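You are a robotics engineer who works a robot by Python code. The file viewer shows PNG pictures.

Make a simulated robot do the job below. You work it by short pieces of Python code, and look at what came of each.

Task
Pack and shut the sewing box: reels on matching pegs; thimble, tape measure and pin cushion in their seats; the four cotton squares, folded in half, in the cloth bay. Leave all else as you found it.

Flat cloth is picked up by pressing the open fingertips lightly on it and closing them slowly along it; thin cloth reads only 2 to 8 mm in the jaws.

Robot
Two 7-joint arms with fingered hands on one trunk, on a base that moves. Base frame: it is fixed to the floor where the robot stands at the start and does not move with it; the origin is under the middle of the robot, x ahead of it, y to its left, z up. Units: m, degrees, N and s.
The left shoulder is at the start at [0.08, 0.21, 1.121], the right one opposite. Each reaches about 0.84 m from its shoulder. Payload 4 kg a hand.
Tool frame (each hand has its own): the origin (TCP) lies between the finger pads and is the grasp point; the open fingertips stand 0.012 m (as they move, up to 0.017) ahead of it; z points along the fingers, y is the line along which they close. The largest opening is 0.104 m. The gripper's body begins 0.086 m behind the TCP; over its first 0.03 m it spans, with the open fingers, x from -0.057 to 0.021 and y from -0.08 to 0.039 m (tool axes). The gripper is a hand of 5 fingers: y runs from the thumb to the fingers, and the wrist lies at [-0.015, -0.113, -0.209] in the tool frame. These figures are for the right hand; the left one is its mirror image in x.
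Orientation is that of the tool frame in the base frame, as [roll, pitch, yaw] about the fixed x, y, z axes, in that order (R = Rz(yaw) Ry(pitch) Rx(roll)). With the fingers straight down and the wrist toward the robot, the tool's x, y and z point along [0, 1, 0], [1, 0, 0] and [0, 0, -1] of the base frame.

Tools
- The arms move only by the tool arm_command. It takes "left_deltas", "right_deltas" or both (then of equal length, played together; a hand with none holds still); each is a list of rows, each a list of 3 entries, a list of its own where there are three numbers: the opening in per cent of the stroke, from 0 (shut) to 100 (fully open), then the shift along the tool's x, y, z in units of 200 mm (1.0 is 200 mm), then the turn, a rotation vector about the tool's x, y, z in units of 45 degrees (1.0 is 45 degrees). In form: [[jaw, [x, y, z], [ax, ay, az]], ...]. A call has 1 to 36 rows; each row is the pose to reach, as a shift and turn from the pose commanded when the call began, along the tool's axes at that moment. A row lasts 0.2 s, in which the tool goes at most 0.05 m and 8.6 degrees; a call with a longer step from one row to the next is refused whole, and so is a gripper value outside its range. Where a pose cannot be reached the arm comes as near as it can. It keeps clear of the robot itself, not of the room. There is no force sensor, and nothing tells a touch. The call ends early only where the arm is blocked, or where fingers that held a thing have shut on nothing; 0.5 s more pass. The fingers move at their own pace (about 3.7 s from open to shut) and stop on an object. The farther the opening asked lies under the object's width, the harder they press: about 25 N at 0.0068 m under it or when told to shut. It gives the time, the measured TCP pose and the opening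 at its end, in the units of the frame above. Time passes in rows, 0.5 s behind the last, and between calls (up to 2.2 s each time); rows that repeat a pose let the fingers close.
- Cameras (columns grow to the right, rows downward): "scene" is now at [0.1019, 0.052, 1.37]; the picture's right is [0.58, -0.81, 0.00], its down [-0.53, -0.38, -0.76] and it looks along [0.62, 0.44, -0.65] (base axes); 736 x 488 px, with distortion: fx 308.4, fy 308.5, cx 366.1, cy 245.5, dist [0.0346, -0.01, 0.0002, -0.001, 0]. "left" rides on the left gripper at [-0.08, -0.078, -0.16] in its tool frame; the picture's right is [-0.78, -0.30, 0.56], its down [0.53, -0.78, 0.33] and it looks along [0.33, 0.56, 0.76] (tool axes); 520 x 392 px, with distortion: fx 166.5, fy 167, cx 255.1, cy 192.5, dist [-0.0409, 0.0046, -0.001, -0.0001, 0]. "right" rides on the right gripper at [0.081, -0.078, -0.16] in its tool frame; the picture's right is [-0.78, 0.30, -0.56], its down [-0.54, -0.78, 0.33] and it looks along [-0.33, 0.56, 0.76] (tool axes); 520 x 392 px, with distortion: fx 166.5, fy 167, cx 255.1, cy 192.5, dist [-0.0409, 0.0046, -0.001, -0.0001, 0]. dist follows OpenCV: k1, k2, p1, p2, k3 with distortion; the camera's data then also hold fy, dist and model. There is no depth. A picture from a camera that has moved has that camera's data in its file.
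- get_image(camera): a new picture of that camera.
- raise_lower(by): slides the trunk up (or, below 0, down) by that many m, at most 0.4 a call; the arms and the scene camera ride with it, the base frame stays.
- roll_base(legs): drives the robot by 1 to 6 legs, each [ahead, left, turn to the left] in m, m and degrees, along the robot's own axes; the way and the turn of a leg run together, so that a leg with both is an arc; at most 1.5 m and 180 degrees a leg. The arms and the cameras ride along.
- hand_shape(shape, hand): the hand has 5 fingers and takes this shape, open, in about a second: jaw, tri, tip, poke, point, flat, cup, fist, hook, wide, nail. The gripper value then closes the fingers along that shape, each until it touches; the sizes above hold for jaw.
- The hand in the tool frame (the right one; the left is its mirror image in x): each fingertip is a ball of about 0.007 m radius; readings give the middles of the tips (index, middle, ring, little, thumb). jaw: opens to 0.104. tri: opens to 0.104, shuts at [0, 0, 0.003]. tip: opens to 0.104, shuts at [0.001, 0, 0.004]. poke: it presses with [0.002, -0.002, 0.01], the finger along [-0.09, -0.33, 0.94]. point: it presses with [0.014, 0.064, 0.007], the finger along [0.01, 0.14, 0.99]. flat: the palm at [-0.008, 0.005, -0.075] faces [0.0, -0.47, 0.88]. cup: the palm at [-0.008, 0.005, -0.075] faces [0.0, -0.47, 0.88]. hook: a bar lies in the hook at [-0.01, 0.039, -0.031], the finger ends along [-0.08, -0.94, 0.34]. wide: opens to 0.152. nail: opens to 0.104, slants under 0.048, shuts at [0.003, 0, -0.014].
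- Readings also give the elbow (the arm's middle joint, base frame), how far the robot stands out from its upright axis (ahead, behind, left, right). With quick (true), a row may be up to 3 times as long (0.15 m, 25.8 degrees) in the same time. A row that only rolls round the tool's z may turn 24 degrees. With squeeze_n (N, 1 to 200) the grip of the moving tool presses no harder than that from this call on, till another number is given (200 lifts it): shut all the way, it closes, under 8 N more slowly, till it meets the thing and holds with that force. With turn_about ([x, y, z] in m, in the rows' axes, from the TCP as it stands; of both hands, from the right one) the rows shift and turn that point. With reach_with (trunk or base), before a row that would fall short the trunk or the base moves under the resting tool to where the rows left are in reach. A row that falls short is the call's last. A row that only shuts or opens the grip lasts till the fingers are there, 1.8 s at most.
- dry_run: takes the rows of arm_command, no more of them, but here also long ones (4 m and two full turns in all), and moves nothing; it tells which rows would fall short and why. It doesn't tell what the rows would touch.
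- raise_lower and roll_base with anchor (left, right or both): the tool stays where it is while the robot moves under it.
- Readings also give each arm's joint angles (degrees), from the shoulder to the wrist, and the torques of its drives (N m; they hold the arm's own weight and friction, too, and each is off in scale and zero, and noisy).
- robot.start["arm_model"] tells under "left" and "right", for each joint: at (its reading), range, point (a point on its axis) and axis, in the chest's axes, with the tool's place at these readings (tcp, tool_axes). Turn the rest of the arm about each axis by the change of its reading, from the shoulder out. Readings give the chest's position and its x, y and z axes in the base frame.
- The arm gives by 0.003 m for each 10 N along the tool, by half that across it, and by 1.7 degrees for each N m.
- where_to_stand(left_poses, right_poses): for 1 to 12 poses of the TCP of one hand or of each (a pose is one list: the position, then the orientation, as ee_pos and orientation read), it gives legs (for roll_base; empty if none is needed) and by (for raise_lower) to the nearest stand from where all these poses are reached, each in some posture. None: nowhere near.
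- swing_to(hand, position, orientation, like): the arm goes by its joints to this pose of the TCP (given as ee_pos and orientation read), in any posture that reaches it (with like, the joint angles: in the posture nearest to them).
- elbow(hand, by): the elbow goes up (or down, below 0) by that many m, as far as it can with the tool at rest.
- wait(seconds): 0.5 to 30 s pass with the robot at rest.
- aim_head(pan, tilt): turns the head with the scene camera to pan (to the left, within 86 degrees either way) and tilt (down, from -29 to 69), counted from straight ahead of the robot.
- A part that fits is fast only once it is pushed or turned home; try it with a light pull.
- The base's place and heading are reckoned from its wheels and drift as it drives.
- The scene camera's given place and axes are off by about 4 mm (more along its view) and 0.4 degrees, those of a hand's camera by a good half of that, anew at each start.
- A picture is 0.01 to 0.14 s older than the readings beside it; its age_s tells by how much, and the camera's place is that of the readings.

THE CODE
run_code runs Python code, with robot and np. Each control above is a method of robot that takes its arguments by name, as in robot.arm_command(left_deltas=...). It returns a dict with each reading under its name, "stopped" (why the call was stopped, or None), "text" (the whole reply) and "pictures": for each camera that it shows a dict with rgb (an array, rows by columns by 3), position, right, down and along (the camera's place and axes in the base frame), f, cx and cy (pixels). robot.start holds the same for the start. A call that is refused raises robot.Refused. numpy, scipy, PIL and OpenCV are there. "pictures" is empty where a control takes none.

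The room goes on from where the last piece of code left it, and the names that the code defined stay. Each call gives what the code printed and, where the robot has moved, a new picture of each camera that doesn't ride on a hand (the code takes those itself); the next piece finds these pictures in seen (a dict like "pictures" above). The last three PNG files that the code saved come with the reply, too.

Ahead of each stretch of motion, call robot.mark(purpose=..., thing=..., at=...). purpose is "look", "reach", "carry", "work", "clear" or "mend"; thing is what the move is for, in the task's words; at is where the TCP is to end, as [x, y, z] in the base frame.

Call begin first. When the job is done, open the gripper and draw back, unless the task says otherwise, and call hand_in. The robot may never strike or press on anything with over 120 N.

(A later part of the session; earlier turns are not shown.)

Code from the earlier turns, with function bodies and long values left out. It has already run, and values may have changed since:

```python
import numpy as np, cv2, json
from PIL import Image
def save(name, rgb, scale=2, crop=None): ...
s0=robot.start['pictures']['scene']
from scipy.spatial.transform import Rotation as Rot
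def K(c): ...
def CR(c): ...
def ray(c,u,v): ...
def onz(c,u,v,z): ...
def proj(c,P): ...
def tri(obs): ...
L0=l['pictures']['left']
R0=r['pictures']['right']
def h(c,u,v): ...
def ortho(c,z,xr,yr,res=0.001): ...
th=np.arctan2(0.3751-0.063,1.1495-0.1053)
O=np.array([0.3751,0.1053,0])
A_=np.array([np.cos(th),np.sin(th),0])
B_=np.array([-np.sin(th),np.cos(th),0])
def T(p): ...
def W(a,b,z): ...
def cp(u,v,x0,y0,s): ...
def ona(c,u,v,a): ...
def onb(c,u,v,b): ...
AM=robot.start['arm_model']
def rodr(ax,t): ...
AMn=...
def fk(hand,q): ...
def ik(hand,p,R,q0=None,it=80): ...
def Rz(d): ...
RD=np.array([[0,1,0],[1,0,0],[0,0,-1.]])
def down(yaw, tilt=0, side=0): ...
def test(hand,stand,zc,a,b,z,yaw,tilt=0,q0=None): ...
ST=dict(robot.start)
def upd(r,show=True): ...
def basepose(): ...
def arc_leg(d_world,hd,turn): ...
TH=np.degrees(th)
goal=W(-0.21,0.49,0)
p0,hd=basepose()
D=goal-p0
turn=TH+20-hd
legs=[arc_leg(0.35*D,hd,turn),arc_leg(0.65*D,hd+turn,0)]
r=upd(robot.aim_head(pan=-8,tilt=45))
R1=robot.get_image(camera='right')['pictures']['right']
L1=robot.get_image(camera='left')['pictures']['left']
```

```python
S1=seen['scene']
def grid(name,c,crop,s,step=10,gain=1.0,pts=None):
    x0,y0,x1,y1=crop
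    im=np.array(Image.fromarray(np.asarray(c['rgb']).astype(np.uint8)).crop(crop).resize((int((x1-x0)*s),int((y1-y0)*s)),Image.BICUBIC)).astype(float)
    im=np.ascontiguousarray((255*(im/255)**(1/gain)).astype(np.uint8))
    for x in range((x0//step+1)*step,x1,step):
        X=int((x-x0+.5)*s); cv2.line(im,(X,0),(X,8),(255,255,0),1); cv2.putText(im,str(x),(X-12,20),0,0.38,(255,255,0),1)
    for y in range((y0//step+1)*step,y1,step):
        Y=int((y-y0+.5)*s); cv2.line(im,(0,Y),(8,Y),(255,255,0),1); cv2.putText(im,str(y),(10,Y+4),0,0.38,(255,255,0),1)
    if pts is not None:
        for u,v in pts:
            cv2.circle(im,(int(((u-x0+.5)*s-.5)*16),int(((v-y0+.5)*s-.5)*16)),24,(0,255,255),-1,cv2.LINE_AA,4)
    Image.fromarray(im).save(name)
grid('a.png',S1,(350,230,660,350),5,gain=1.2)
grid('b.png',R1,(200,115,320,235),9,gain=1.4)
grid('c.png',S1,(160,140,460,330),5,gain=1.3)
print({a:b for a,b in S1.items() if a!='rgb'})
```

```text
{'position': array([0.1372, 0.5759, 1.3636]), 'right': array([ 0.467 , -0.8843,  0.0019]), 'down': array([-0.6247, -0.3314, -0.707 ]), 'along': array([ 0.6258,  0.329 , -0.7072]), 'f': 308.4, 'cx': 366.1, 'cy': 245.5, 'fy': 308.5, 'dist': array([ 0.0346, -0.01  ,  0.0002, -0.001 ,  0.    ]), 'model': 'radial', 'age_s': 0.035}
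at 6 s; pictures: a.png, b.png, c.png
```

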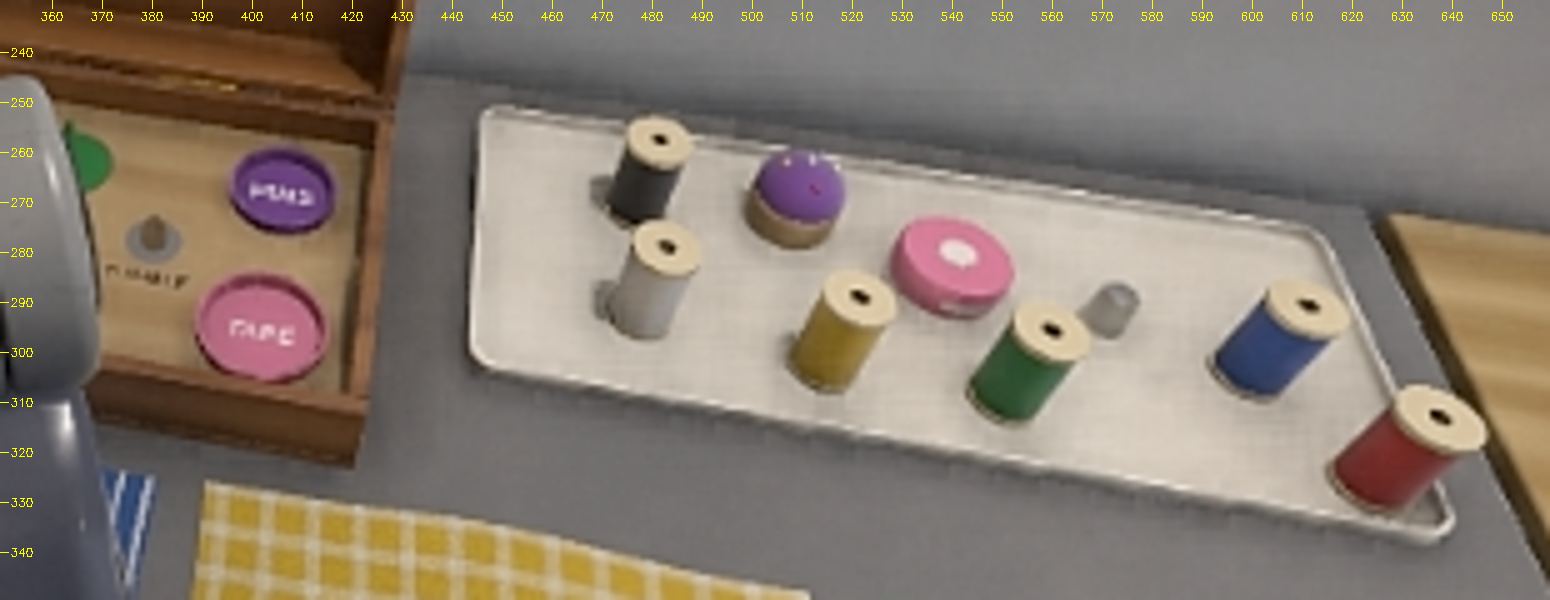

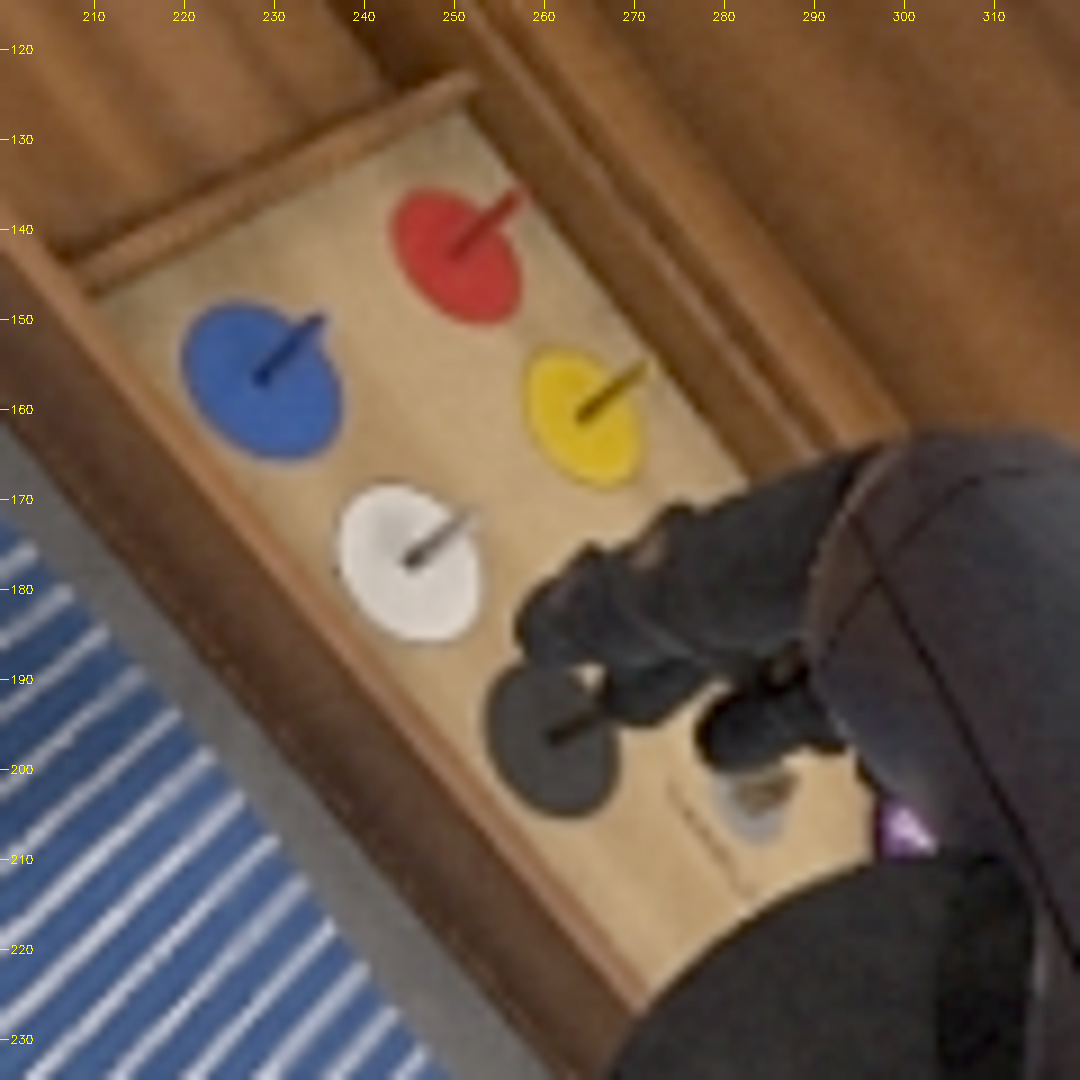

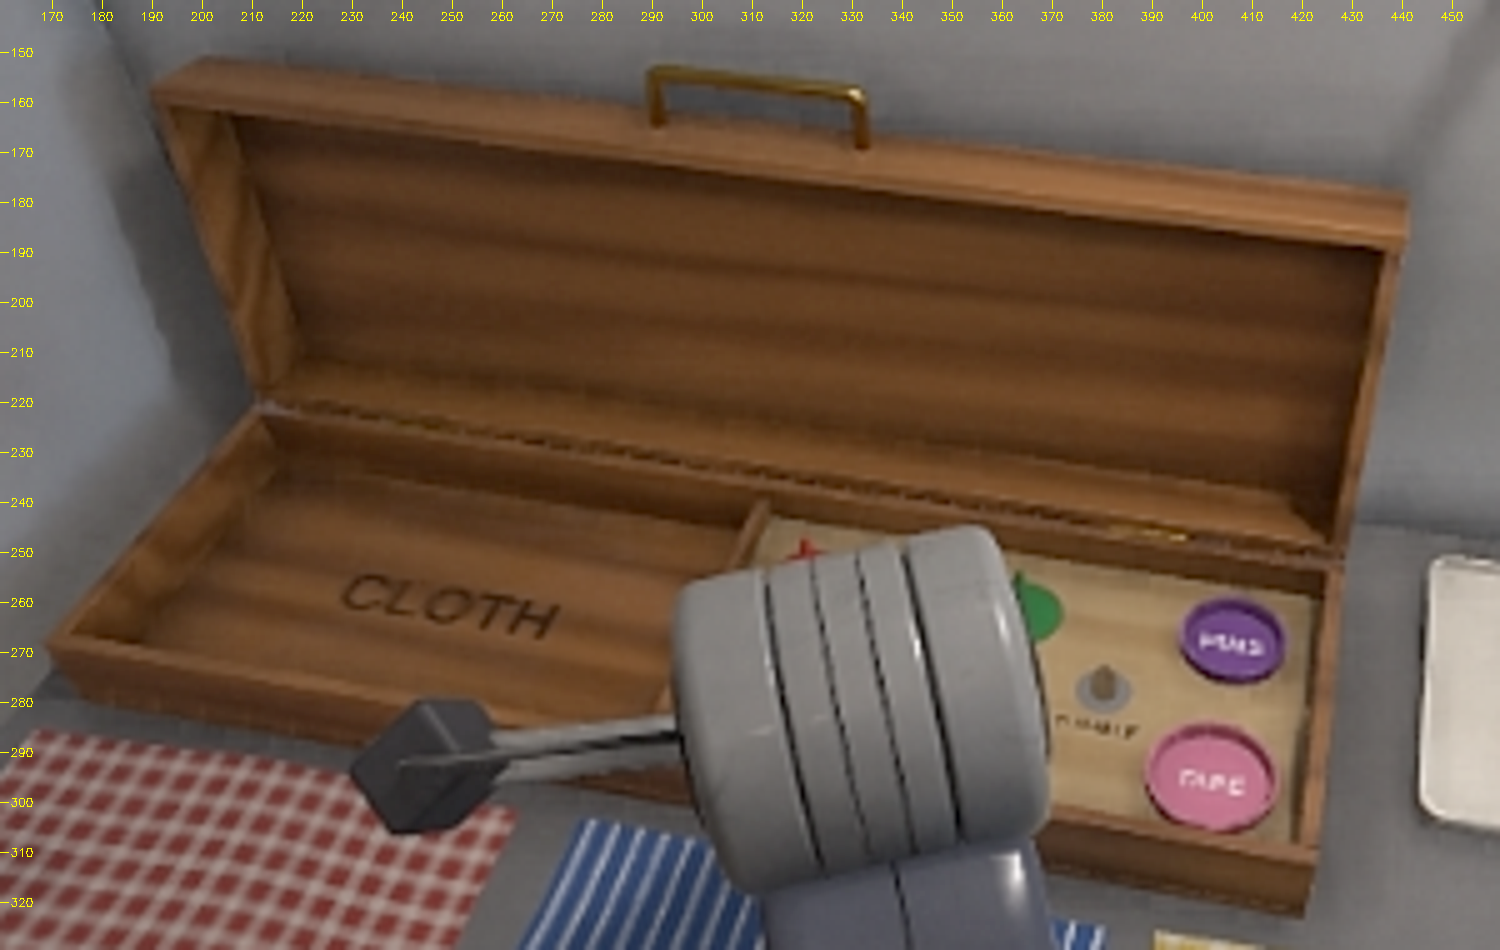

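```python
def A1(u,v): return (S1,*cp(u,v,350,230,5))
def B1(u,v): return (R1,*cp(u,v,200,115,9))
def C1(u,v): return (S1,*cp(u,v,160,140,5))
def R1f(u,v): return (R1,*cp(u,v,0,0,2.5))
def L1f(u,v): return (L1,*cp(u,v,0,0,2))
def A0(u,v): return (s0,*cp(u,v,290,195,6))
def tt(n,obs):
    p,e=tri(obs); print(n,T(p),e); return p
tt('red base',[B1(456,256),L1f(791,43)])
tt('blue base',[B1(261,381),L1f(824,83)])
tt('white base',[B1(409,563),L1f(899,43)])
tt('red tip',[B1(527,190),C1(807,538),L1f(793,7)])
tt('blue tip',[B1(327,313),L1f(829,47)])
tt('thimble post',[B1(768,790),C1(1104,682)])
tt('box NL top',[R1f(232,26),C1(46,648),L1f(524,250)])
tt('box FL top',[R1f(447,50),C1(254,411),L1f(521,160)])
tt('divider far',[B1(473,80),C1(764,502),L1f(739,40)])
tt('lid R corner',[R1f(1006,456),C1(1407,246)])
tt('lid L corner',[L1f(443,37),C1(150,95)])
tt('handle R',[R1f(874,167),C1(860,95)])
tt('handle L',[R1f(796,55),C1(655,73)])
tt('handle R foot',[R1f(845,193),C1(863,148)])
tt('red cloth FR',[R1f(424,348),C1(517,812),L1f(738,197)])
tt('red cloth FL',[R1f(203,78),C1(32,731),L1f(535,285)])
tt('blue cloth FL',[R1f(458,378),C1(586,819),L1f(772,176)])
tt('yel FR',[R1f(823,808),A1(809,592)])
for n,p0_,p1_ in [('black',(322,117),(659,140)),('white',(269,189),(667,247)),('yellow',(413,236),(860,297)),('green',(563,269),(1052,329)),('blue',(808,269),(1308,305)),('red',(858,350),(1440,416))]:
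    tt(n,[A0(*p0_),A1(*p1_)]); print('      ',T(onz(*A1(*p1_),0.812)))
for n,(u,v) in dict(red=(456,256),yellow=(583,418),blue=(261,381),white=(409,563),black=(552,740)).items():
    print(n,T(onz(*B1(u,v),0.778)))
```

```text
red base [0.4182 0.7413 0.7834] [0.0028, 0.0028]
blue base [0.3344 0.742  0.7837] [0.0023, 0.0023]
white base [0.3343 0.6868 0.7842] [0.003, 0.003]
red tip [0.4239 0.7387 0.8111] [0.0025, 0.0035, 0.0048]
blue tip [0.3362 0.7414 0.8144] [0.0026, 0.0026]
thimble post [0.3792 0.5761 0.7839] [0.0007, 0.0007]
box NL top [0.2902 1.0743 0.8029] [0.0025, 0.0055, 0.0044]
box FL top [0.4596 1.0644 0.8116] [0.0023, 0.0057, 0.0069]
divider far [0.465  0.7774 0.7887] [0.0026, 0.0026, 0.0039]
lid R corner [0.4864 0.4695 0.9803] [0.0022, 0.0022]
lid L corner [0.498 1.075 0.977] [0.0033, 0.0033]
handle R [0.5196 0.7212 1.0047] [0.0015, 0.0015]
handle L [0.5204 0.8203 1.0038] [0.0015, 0.0015]
handle R foot [0.5139 0.7206 0.9811] [0.002, 0.002]
red cloth FR [0.2699 0.8372 0.7563] [0.0029, 0.0023, 0.001]
red cloth FL [0.271  1.0872 0.7583] [0.0015, 0.0029, 0.0017]
blue cloth FL [0.2737 0.8039 0.7583] [0.0021, 0.0016, 0.0026]
yel FR [0.2671 0.2804 0.7539] [0.0008, 0.0008]
black [0.448  0.3471 0.8237] [0.0017, 0.0017]
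       [0.4622 0.3425 0.812 ]
white [0.3813 0.3481 0.8245] [0.0017, 0.0017]
       [0.3945 0.3433 0.812 ]
yellow [0.3698 0.269  0.8241] [0.0017, 0.0017]
       [0.3823 0.2624 0.812 ]
green [0.367  0.1941 0.8257] [0.0016, 0.0016]
       [0.3808 0.1847 0.812 ]
blue [0.4016 0.0866 0.8267] [0.0011, 0.0011]
       [0.4166 0.0738 0.812 ]
red [0.3524 0.0554 0.8271] [0.0009, 0.0009]
       [0.3661 0.0416 0.812 ]
red [0.4203 0.741  0.778 ]
yellow [0.4198 0.6842 0.778 ]
blue [0.3365 0.7418 0.778 ]
white [0.336  0.6854 0.778 ]
black [0.3353 0.6287 0.778 ]
at 6 s; pictures: none, as the robot has not moved
```

```python
robot.mark(purpose='reach',thing='red reel',at=[float(v) for v in W(0.355,0.05,0.81)])
r=upd(robot.hand_shape(shape='tri',hand='right')); print(r['right_fingertips'],r['right_finger_gap'],r['right_ee_pos'],r['right_orientation'],r['chest position'])
R2=robot.get_image(camera='right')['pictures']['right']
def pose(hand):
    return np.array(ST[hand+'_ee_pos']),Rot.from_euler('xyz',ST[hand+'_orientation'],degrees=True).as_matrix()
p,Rr=pose('right')
tips=p+np.array(ST['right_fingertips'])@Rr.T
grid('b.png',R2,(200,140,380,320),6,gain=1.8,pts=proj(R2,tips))
print(Rr.T@(R2['position']-p),Rr.T@CR(R2))
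```

```text
[[0.0082, 0.0585, 0.0022], [-0.0092, 0.0589, 0.0032], [-0.0244, -0.007, -0.0506], [-0.0366, -0.0089, -0.0561], [-0.0005, -0.0595, 0.0021]] 0.1022 [0.3785, 0.778, 0.9009] [-179.8, 0.2, 125.8] [0.0401, 0.5193, 1.1205]
[ 0.0807 -0.0788 -0.1599] [[-0.7757 -0.5368 -0.3317]
 [ 0.2983 -0.7751  0.5569]
 [-0.5561  0.3331  0.7614]]
at 6 s; pictures: scene, b.png
```

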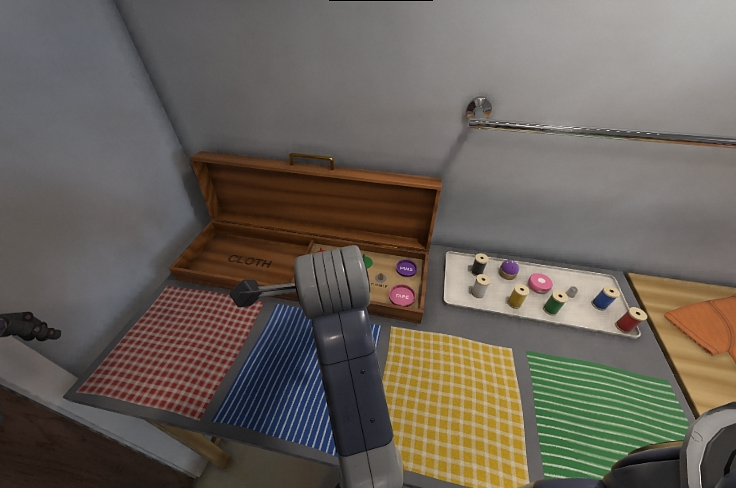

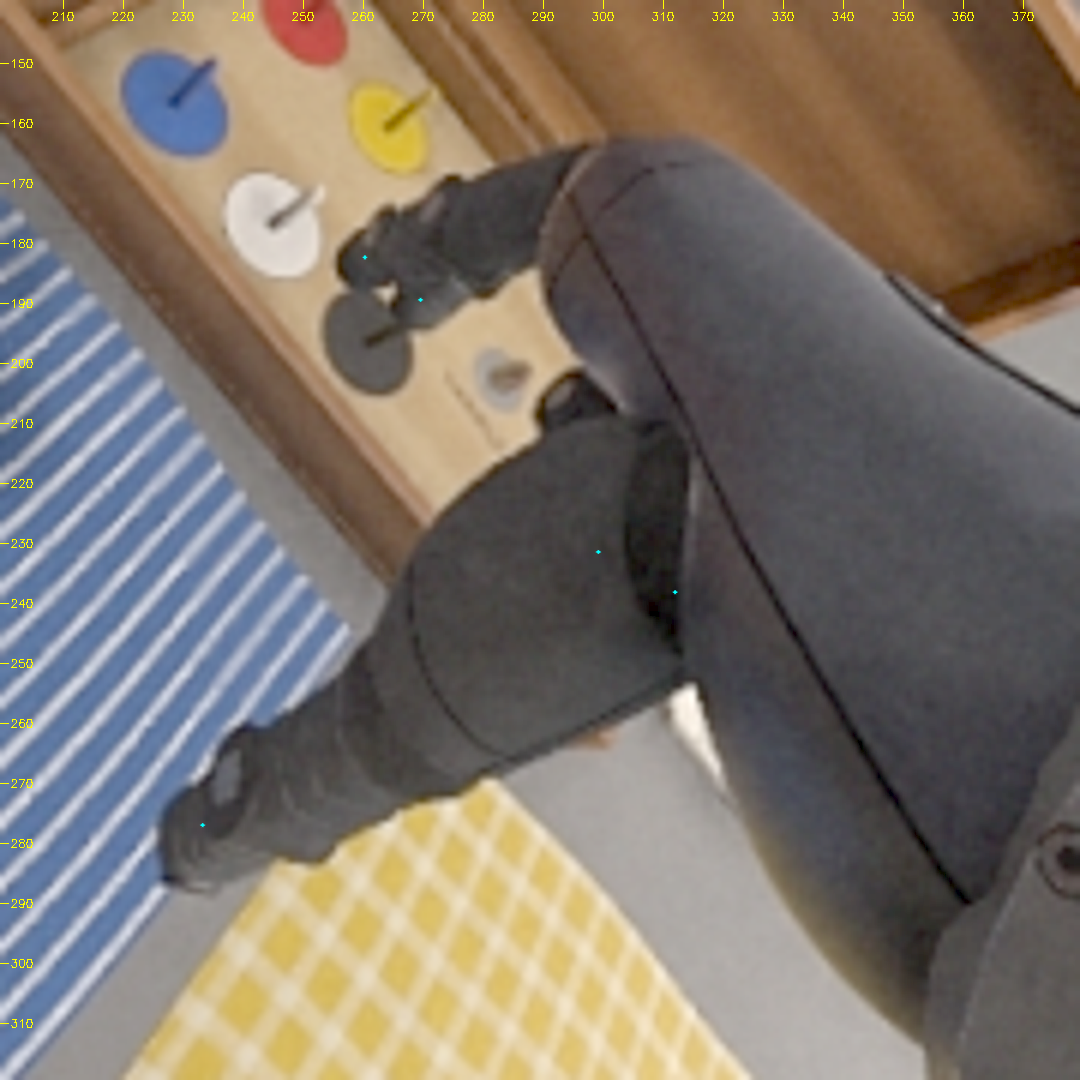

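```python
from scipy.spatial.transform import Slerp
from scipy.ndimage import gaussian_filter1d
JAW={'left':100.,'right':100.}; CMD={}
def TD(yaw,tilt=0,side=0): return down(yaw+TH,tilt,side)
def pct(g): return float(np.clip(g/0.104*100,0,100))
def plan(starts,wps,v=0.04,w=7.0,blend=0.35,ease=1.0):
    """starts: {hand:(p,R,jaw)}; wps: list of dict(hand:(p,R,jaw), v=..., n=min rows). gives {hand:[(p,R,jaw)]}"""
    hands=list(starts); keys=[{h_:starts[h_] for h_ in hands}]; ts=[0.]
    for wp in wps:
        k={};dur=wp.get('n',0.3)
        for h_ in hands:
            p0_,R0_,j0=keys[-1][h_]; p1,R1_,j1=wp.get(h_,(None,None,None))
            p1=p0_ if p1 is None else np.array(p1,float); R1_=R0_ if R1_ is None else R1_; j1=j0 if j1 is None else j1
            k[h_]=(p1,R1_,j1)
            dur=max(dur,np.linalg.norm(p1-p0_)/wp.get('v',v),np.degrees(Rot.from_matrix(R0_.T@R1_).magnitude())/wp.get('w',w))
        keys.append(k);ts.append(ts[-1]+dur)
    ts=np.array(ts);Tt=ts[-1]; e=min(ease,Tt/2)
    N=int(np.ceil(Tt+e-1e-6)); M=20; tau=np.linspace(0,N,N*M+1)
    vel=np.clip(np.minimum(tau,N-tau)/max(e,1e-3),0,1); s=np.r_[0,np.cumsum((vel[1:]+vel[:-1])/2)]; s=s/s[-1]*Tt
    out={}
    for h_ in hands:
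        P=np.array([k[h_][0] for k in keys]); Pi=np.stack([np.interp(s,ts,P[:,i]) for i in range(3)],1)
        Ri=Slerp(ts,Rot.from_matrix([k[h_][1] for k in keys]))(np.clip(s,0,Tt))
        if blend>0 and len(keys)>2:
            Ps=gaussian_filter1d(Pi,blend*M,axis=0,mode='nearest'); Ps[-1]=Pi[-1]; Pi=Ps
        seg=np.clip(np.searchsorted(ts,s-1e-9),1,len(keys)-1)
        J=[(np.interp(s[i],ts,[k[h_][2] for k in keys]) if wps[seg[i]-1].get('ramp') else keys[seg[i]][h_][2]) for i in range(len(s))]
        out[h_]=[(Pi[i],Ri[i].as_matrix(),float(J[i])) for i in range(M,N*M+1,M)]
    return out
def rows(p0_,R0_,tr):
    return [[float(j),[float(x) for x in R0_.T@(p-p0_)/0.2],[float(x) for x in np.degrees(Rot.from_matrix(R0_.T@R).as_rotvec())/45]] for p,R,j in tr]
def go(wps,dry=False,usecmd=False,v=0.04,w=7.0,blend=0.35,ease=1.0,quiet=False,**kw):
    hands=[h_ for h_ in('left','right') if any(h_ in wp for wp in wps)]
    st={h_:((*CMD[h_],JAW[h_]) if usecmd else (*pose(h_),JAW[h_])) for h_ in hands}
    tr=plan(st,wps,v,w,blend,ease); n=len(tr[hands[0]]); base={h_:st[h_][:2] for h_ in hands}
    if dry:
        k=int(np.ceil(n/36)); r=robot.dry_run(**{h_+'_deltas':rows(*base[h_],tr[h_][::-1][::k][::-1]) for h_ in hands}); print(n,'rows;',r['text']); return r
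    nch=int(np.ceil(n/36)); i=0
    for c_ in range(nch):
        j=min(n,i+36)
        r=upd(robot.arm_command(**{h_+'_deltas':rows(*base[h_],tr[h_][i:j]) for h_ in hands},**kw))
        for h_ in hands: base[h_]=tr[h_][j-1][:2]; CMD[h_]=base[h_]; JAW[h_]=tr[h_][j-1][2]
        i=j
        if r.get('stopped'): print(r['text']); break
    if not quiet:
        for h_ in hands:
            p,R=pose(h_); print(h_,n,'rows; at',T(p),'err mm',((T(p)-T(CMD[h_][0]))*1000).round(1),'deg',np.degrees(Rot.from_matrix(CMD[h_][1].T@R).as_rotvec()).round(1),'gap',ST[h_+'_finger_gap'],'elbow',T(ST[h_+'_elbow']).round(2),'chest z',ST['chest position'][2])
    return r
def mark(p,t,at): robot.mark(purpose=p,thing=t,at=[float(v) for v in at])
PIC={}
def pic(name,cam='right'):
    c=robot.get_image(camera=cam)['pictures'][cam]; c=dict(c); c['cam']=cam; c['st']={k:v for k,v in ST.items() if k not in('pictures','arm_model','text')}; PIC[name]=c; return c
for n_,c_,k_ in [('R1',R1,'right'),('R2',R2,'right'),('L1',L1,'left'),('S1',S1,'scene')]:
    c_['cam']=k_; PIC[n_]=c_
go([dict(right=(W(0.27,0.36,0.90),TD(-3),50)),dict(right=(W(0.353,0.053,0.87),TD(-25),50))],dry=True)
print(robot.get_image(camera='scene')['taken'])
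```

```text
17 rows; every row is in reach
right fingertips at the last pose, as now bent (base frame): [[0.757, 0.255, 0.867], [0.755, 0.238, 0.866], [0.688, 0.232, 0.921], [0.684, 0.221, 0.926], [0.64, 0.264, 0.868]]
at 6 s; pictures: scene
```

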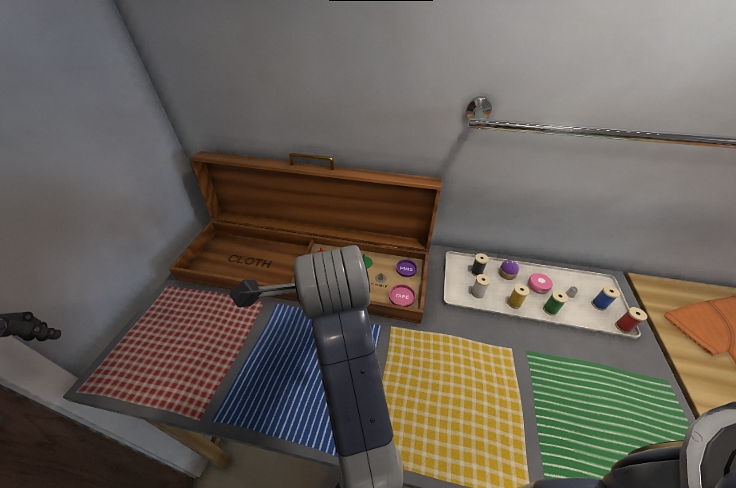

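```python
mark('reach','red reel',W(0.353,0.053,0.81))
go([dict(right=(W(0.27,0.36,0.895),TD(-3),52))])
c=pic('R3'); save('a.png',c['rgb'],2.5)
pic('S3','scene'); pic('L3','left')
go([dict(right=(W(0.353,0.053,0.865),TD(-25),52))])
c=pic('R4'); save('b.png',c['rgb'],2.5)
pic('S4','scene')
print(ST['right_fingertips'],ST['right_joint angles'],ST['chest position'],ST['robot x, y, heading'])
```

```text
right 9 rows; at [0.2701 0.36   0.8949] err mm [ 0.1  0.  -0.1] deg [ 0.2  0.1 -0.1] gap 0.0529 elbow [0.01 0.49 0.88] chest z 1.1207
right 9 rows; at [0.3524 0.0519 0.8651] err mm [-0.6 -1.1  0.1] deg [-0.2  0.2  0. ] gap 0.0533 elbow [0.18 0.35 0.94] chest z 1.1203
[[0.0089, 0.0337, 0.0045], [-0.0078, 0.0337, 0.0022], [-0.0253, -0.0068, -0.0568], [-0.0364, -0.0077, -0.062], [-0.0005, -0.0355, 0.0026]] [16.2, 55.3, 63.2, 93.5, -26.0, -87.7, -43.5] [0.0414, 0.5182, 1.1203] [0.0397, 0.5179, 35.5]
at 12 s; pictures: scene, a.png, b.png
```

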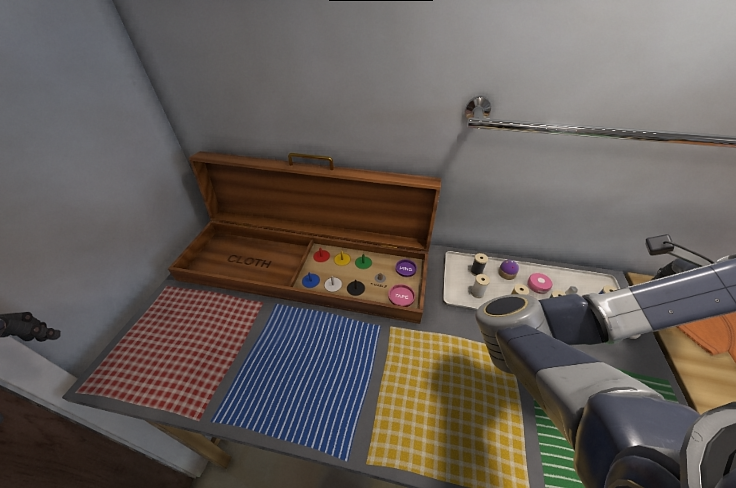

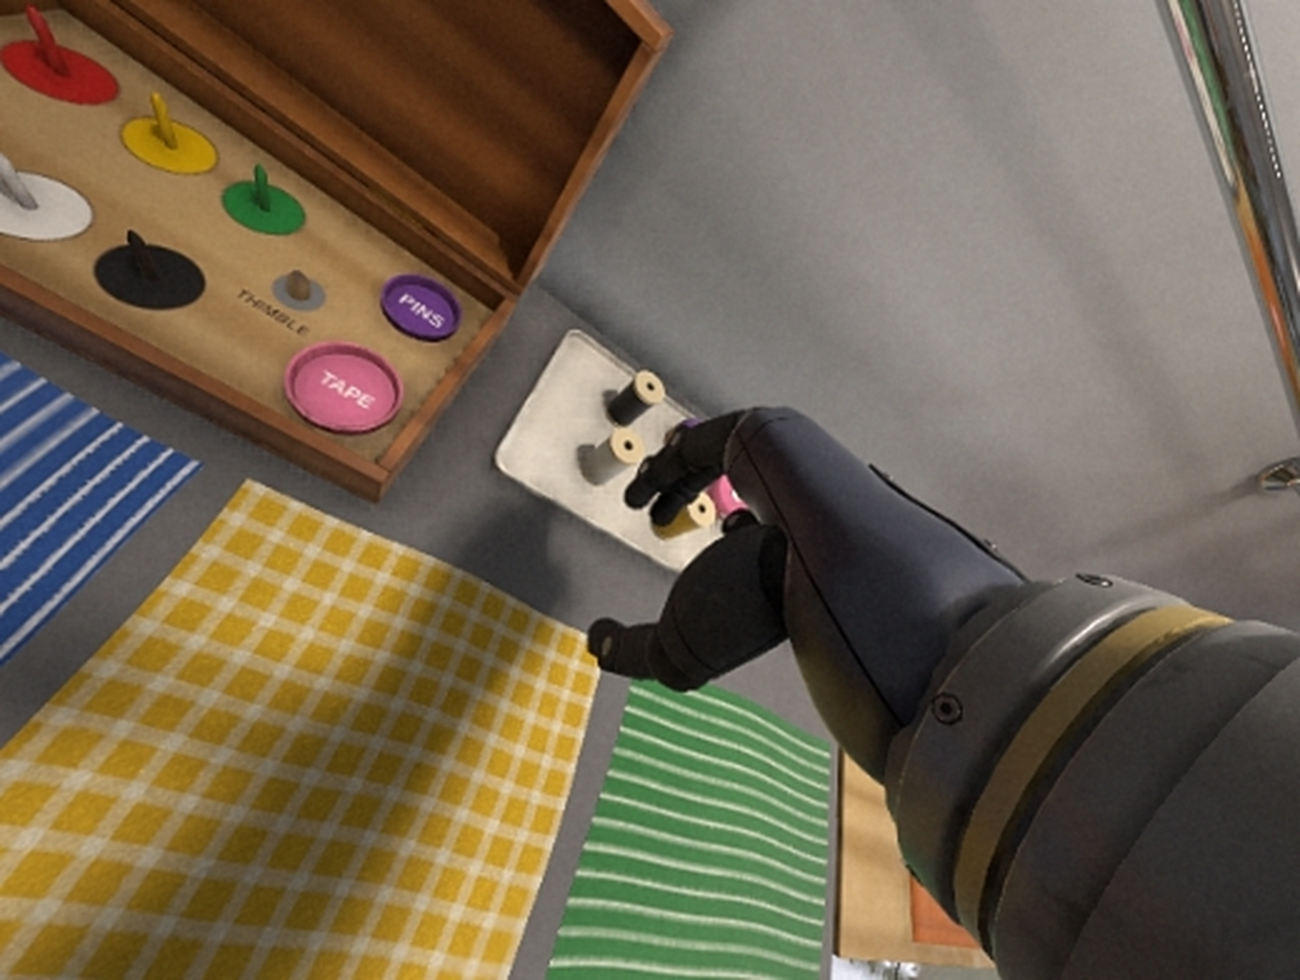

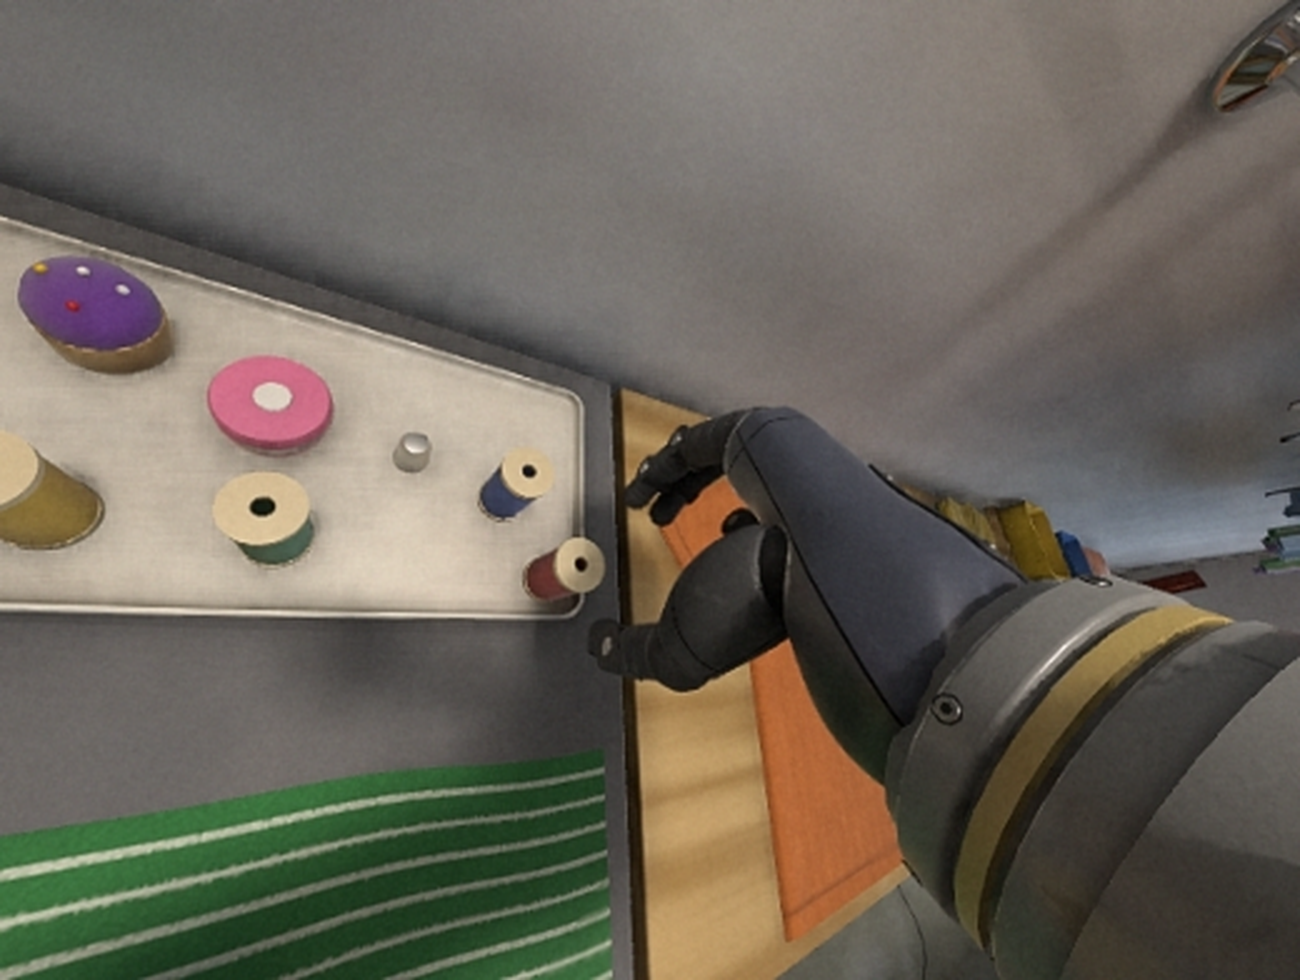

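```python
OFF={'right':np.zeros(6),'left':np.zeros(6),'scene':np.zeros(6)}
VOFF={}
def cam(name,off=None,voff=None):
    c=PIC[name]; o=(OFF if off is None else off)[c['cam']]+((VOFF if voff is None else voff).get(name,0))
    R=CR(c); d=dict(c); d['position']=np.array(c['position'])+R@o[:3]; R2_=R@Rot.from_rotvec(o[3:]).as_matrix()
    d['right'],d['down'],d['along']=R2_.T; d['_R']=R2_; return d
def fproj(c,P):
    Q=(np.atleast_2d(P)-c['position'])@(c['_R'] if '_R' in c else CR(c))
    x=Q[:,0]/Q[:,2];y=Q[:,1]/Q[:,2];k1,k2,p1,p2,k3=c['dist'];r2=x*x+y*y;f=1+k1*r2+k2*r2**2+k3*r2**3
    return np.stack([(x*f+2*p1*x*y+p2*(r2+2*x*x))*c['f']+c['cx'],(y*f+p1*(r2+2*y*y)+2*p2*x*y)*c['fy']+c['cy']],1)
grid('a.png',PIC['S4'],(290,230,430,320),10,gain=1.3)
grid('b.png',PIC['R3'],(0,0,300,230),5,gain=1.3)
grid('c.png',PIC['R4'],(0,90,260,260),6,gain=1.2)
```

```text
at 12 s; pictures: a.png, b.png, c.png
```

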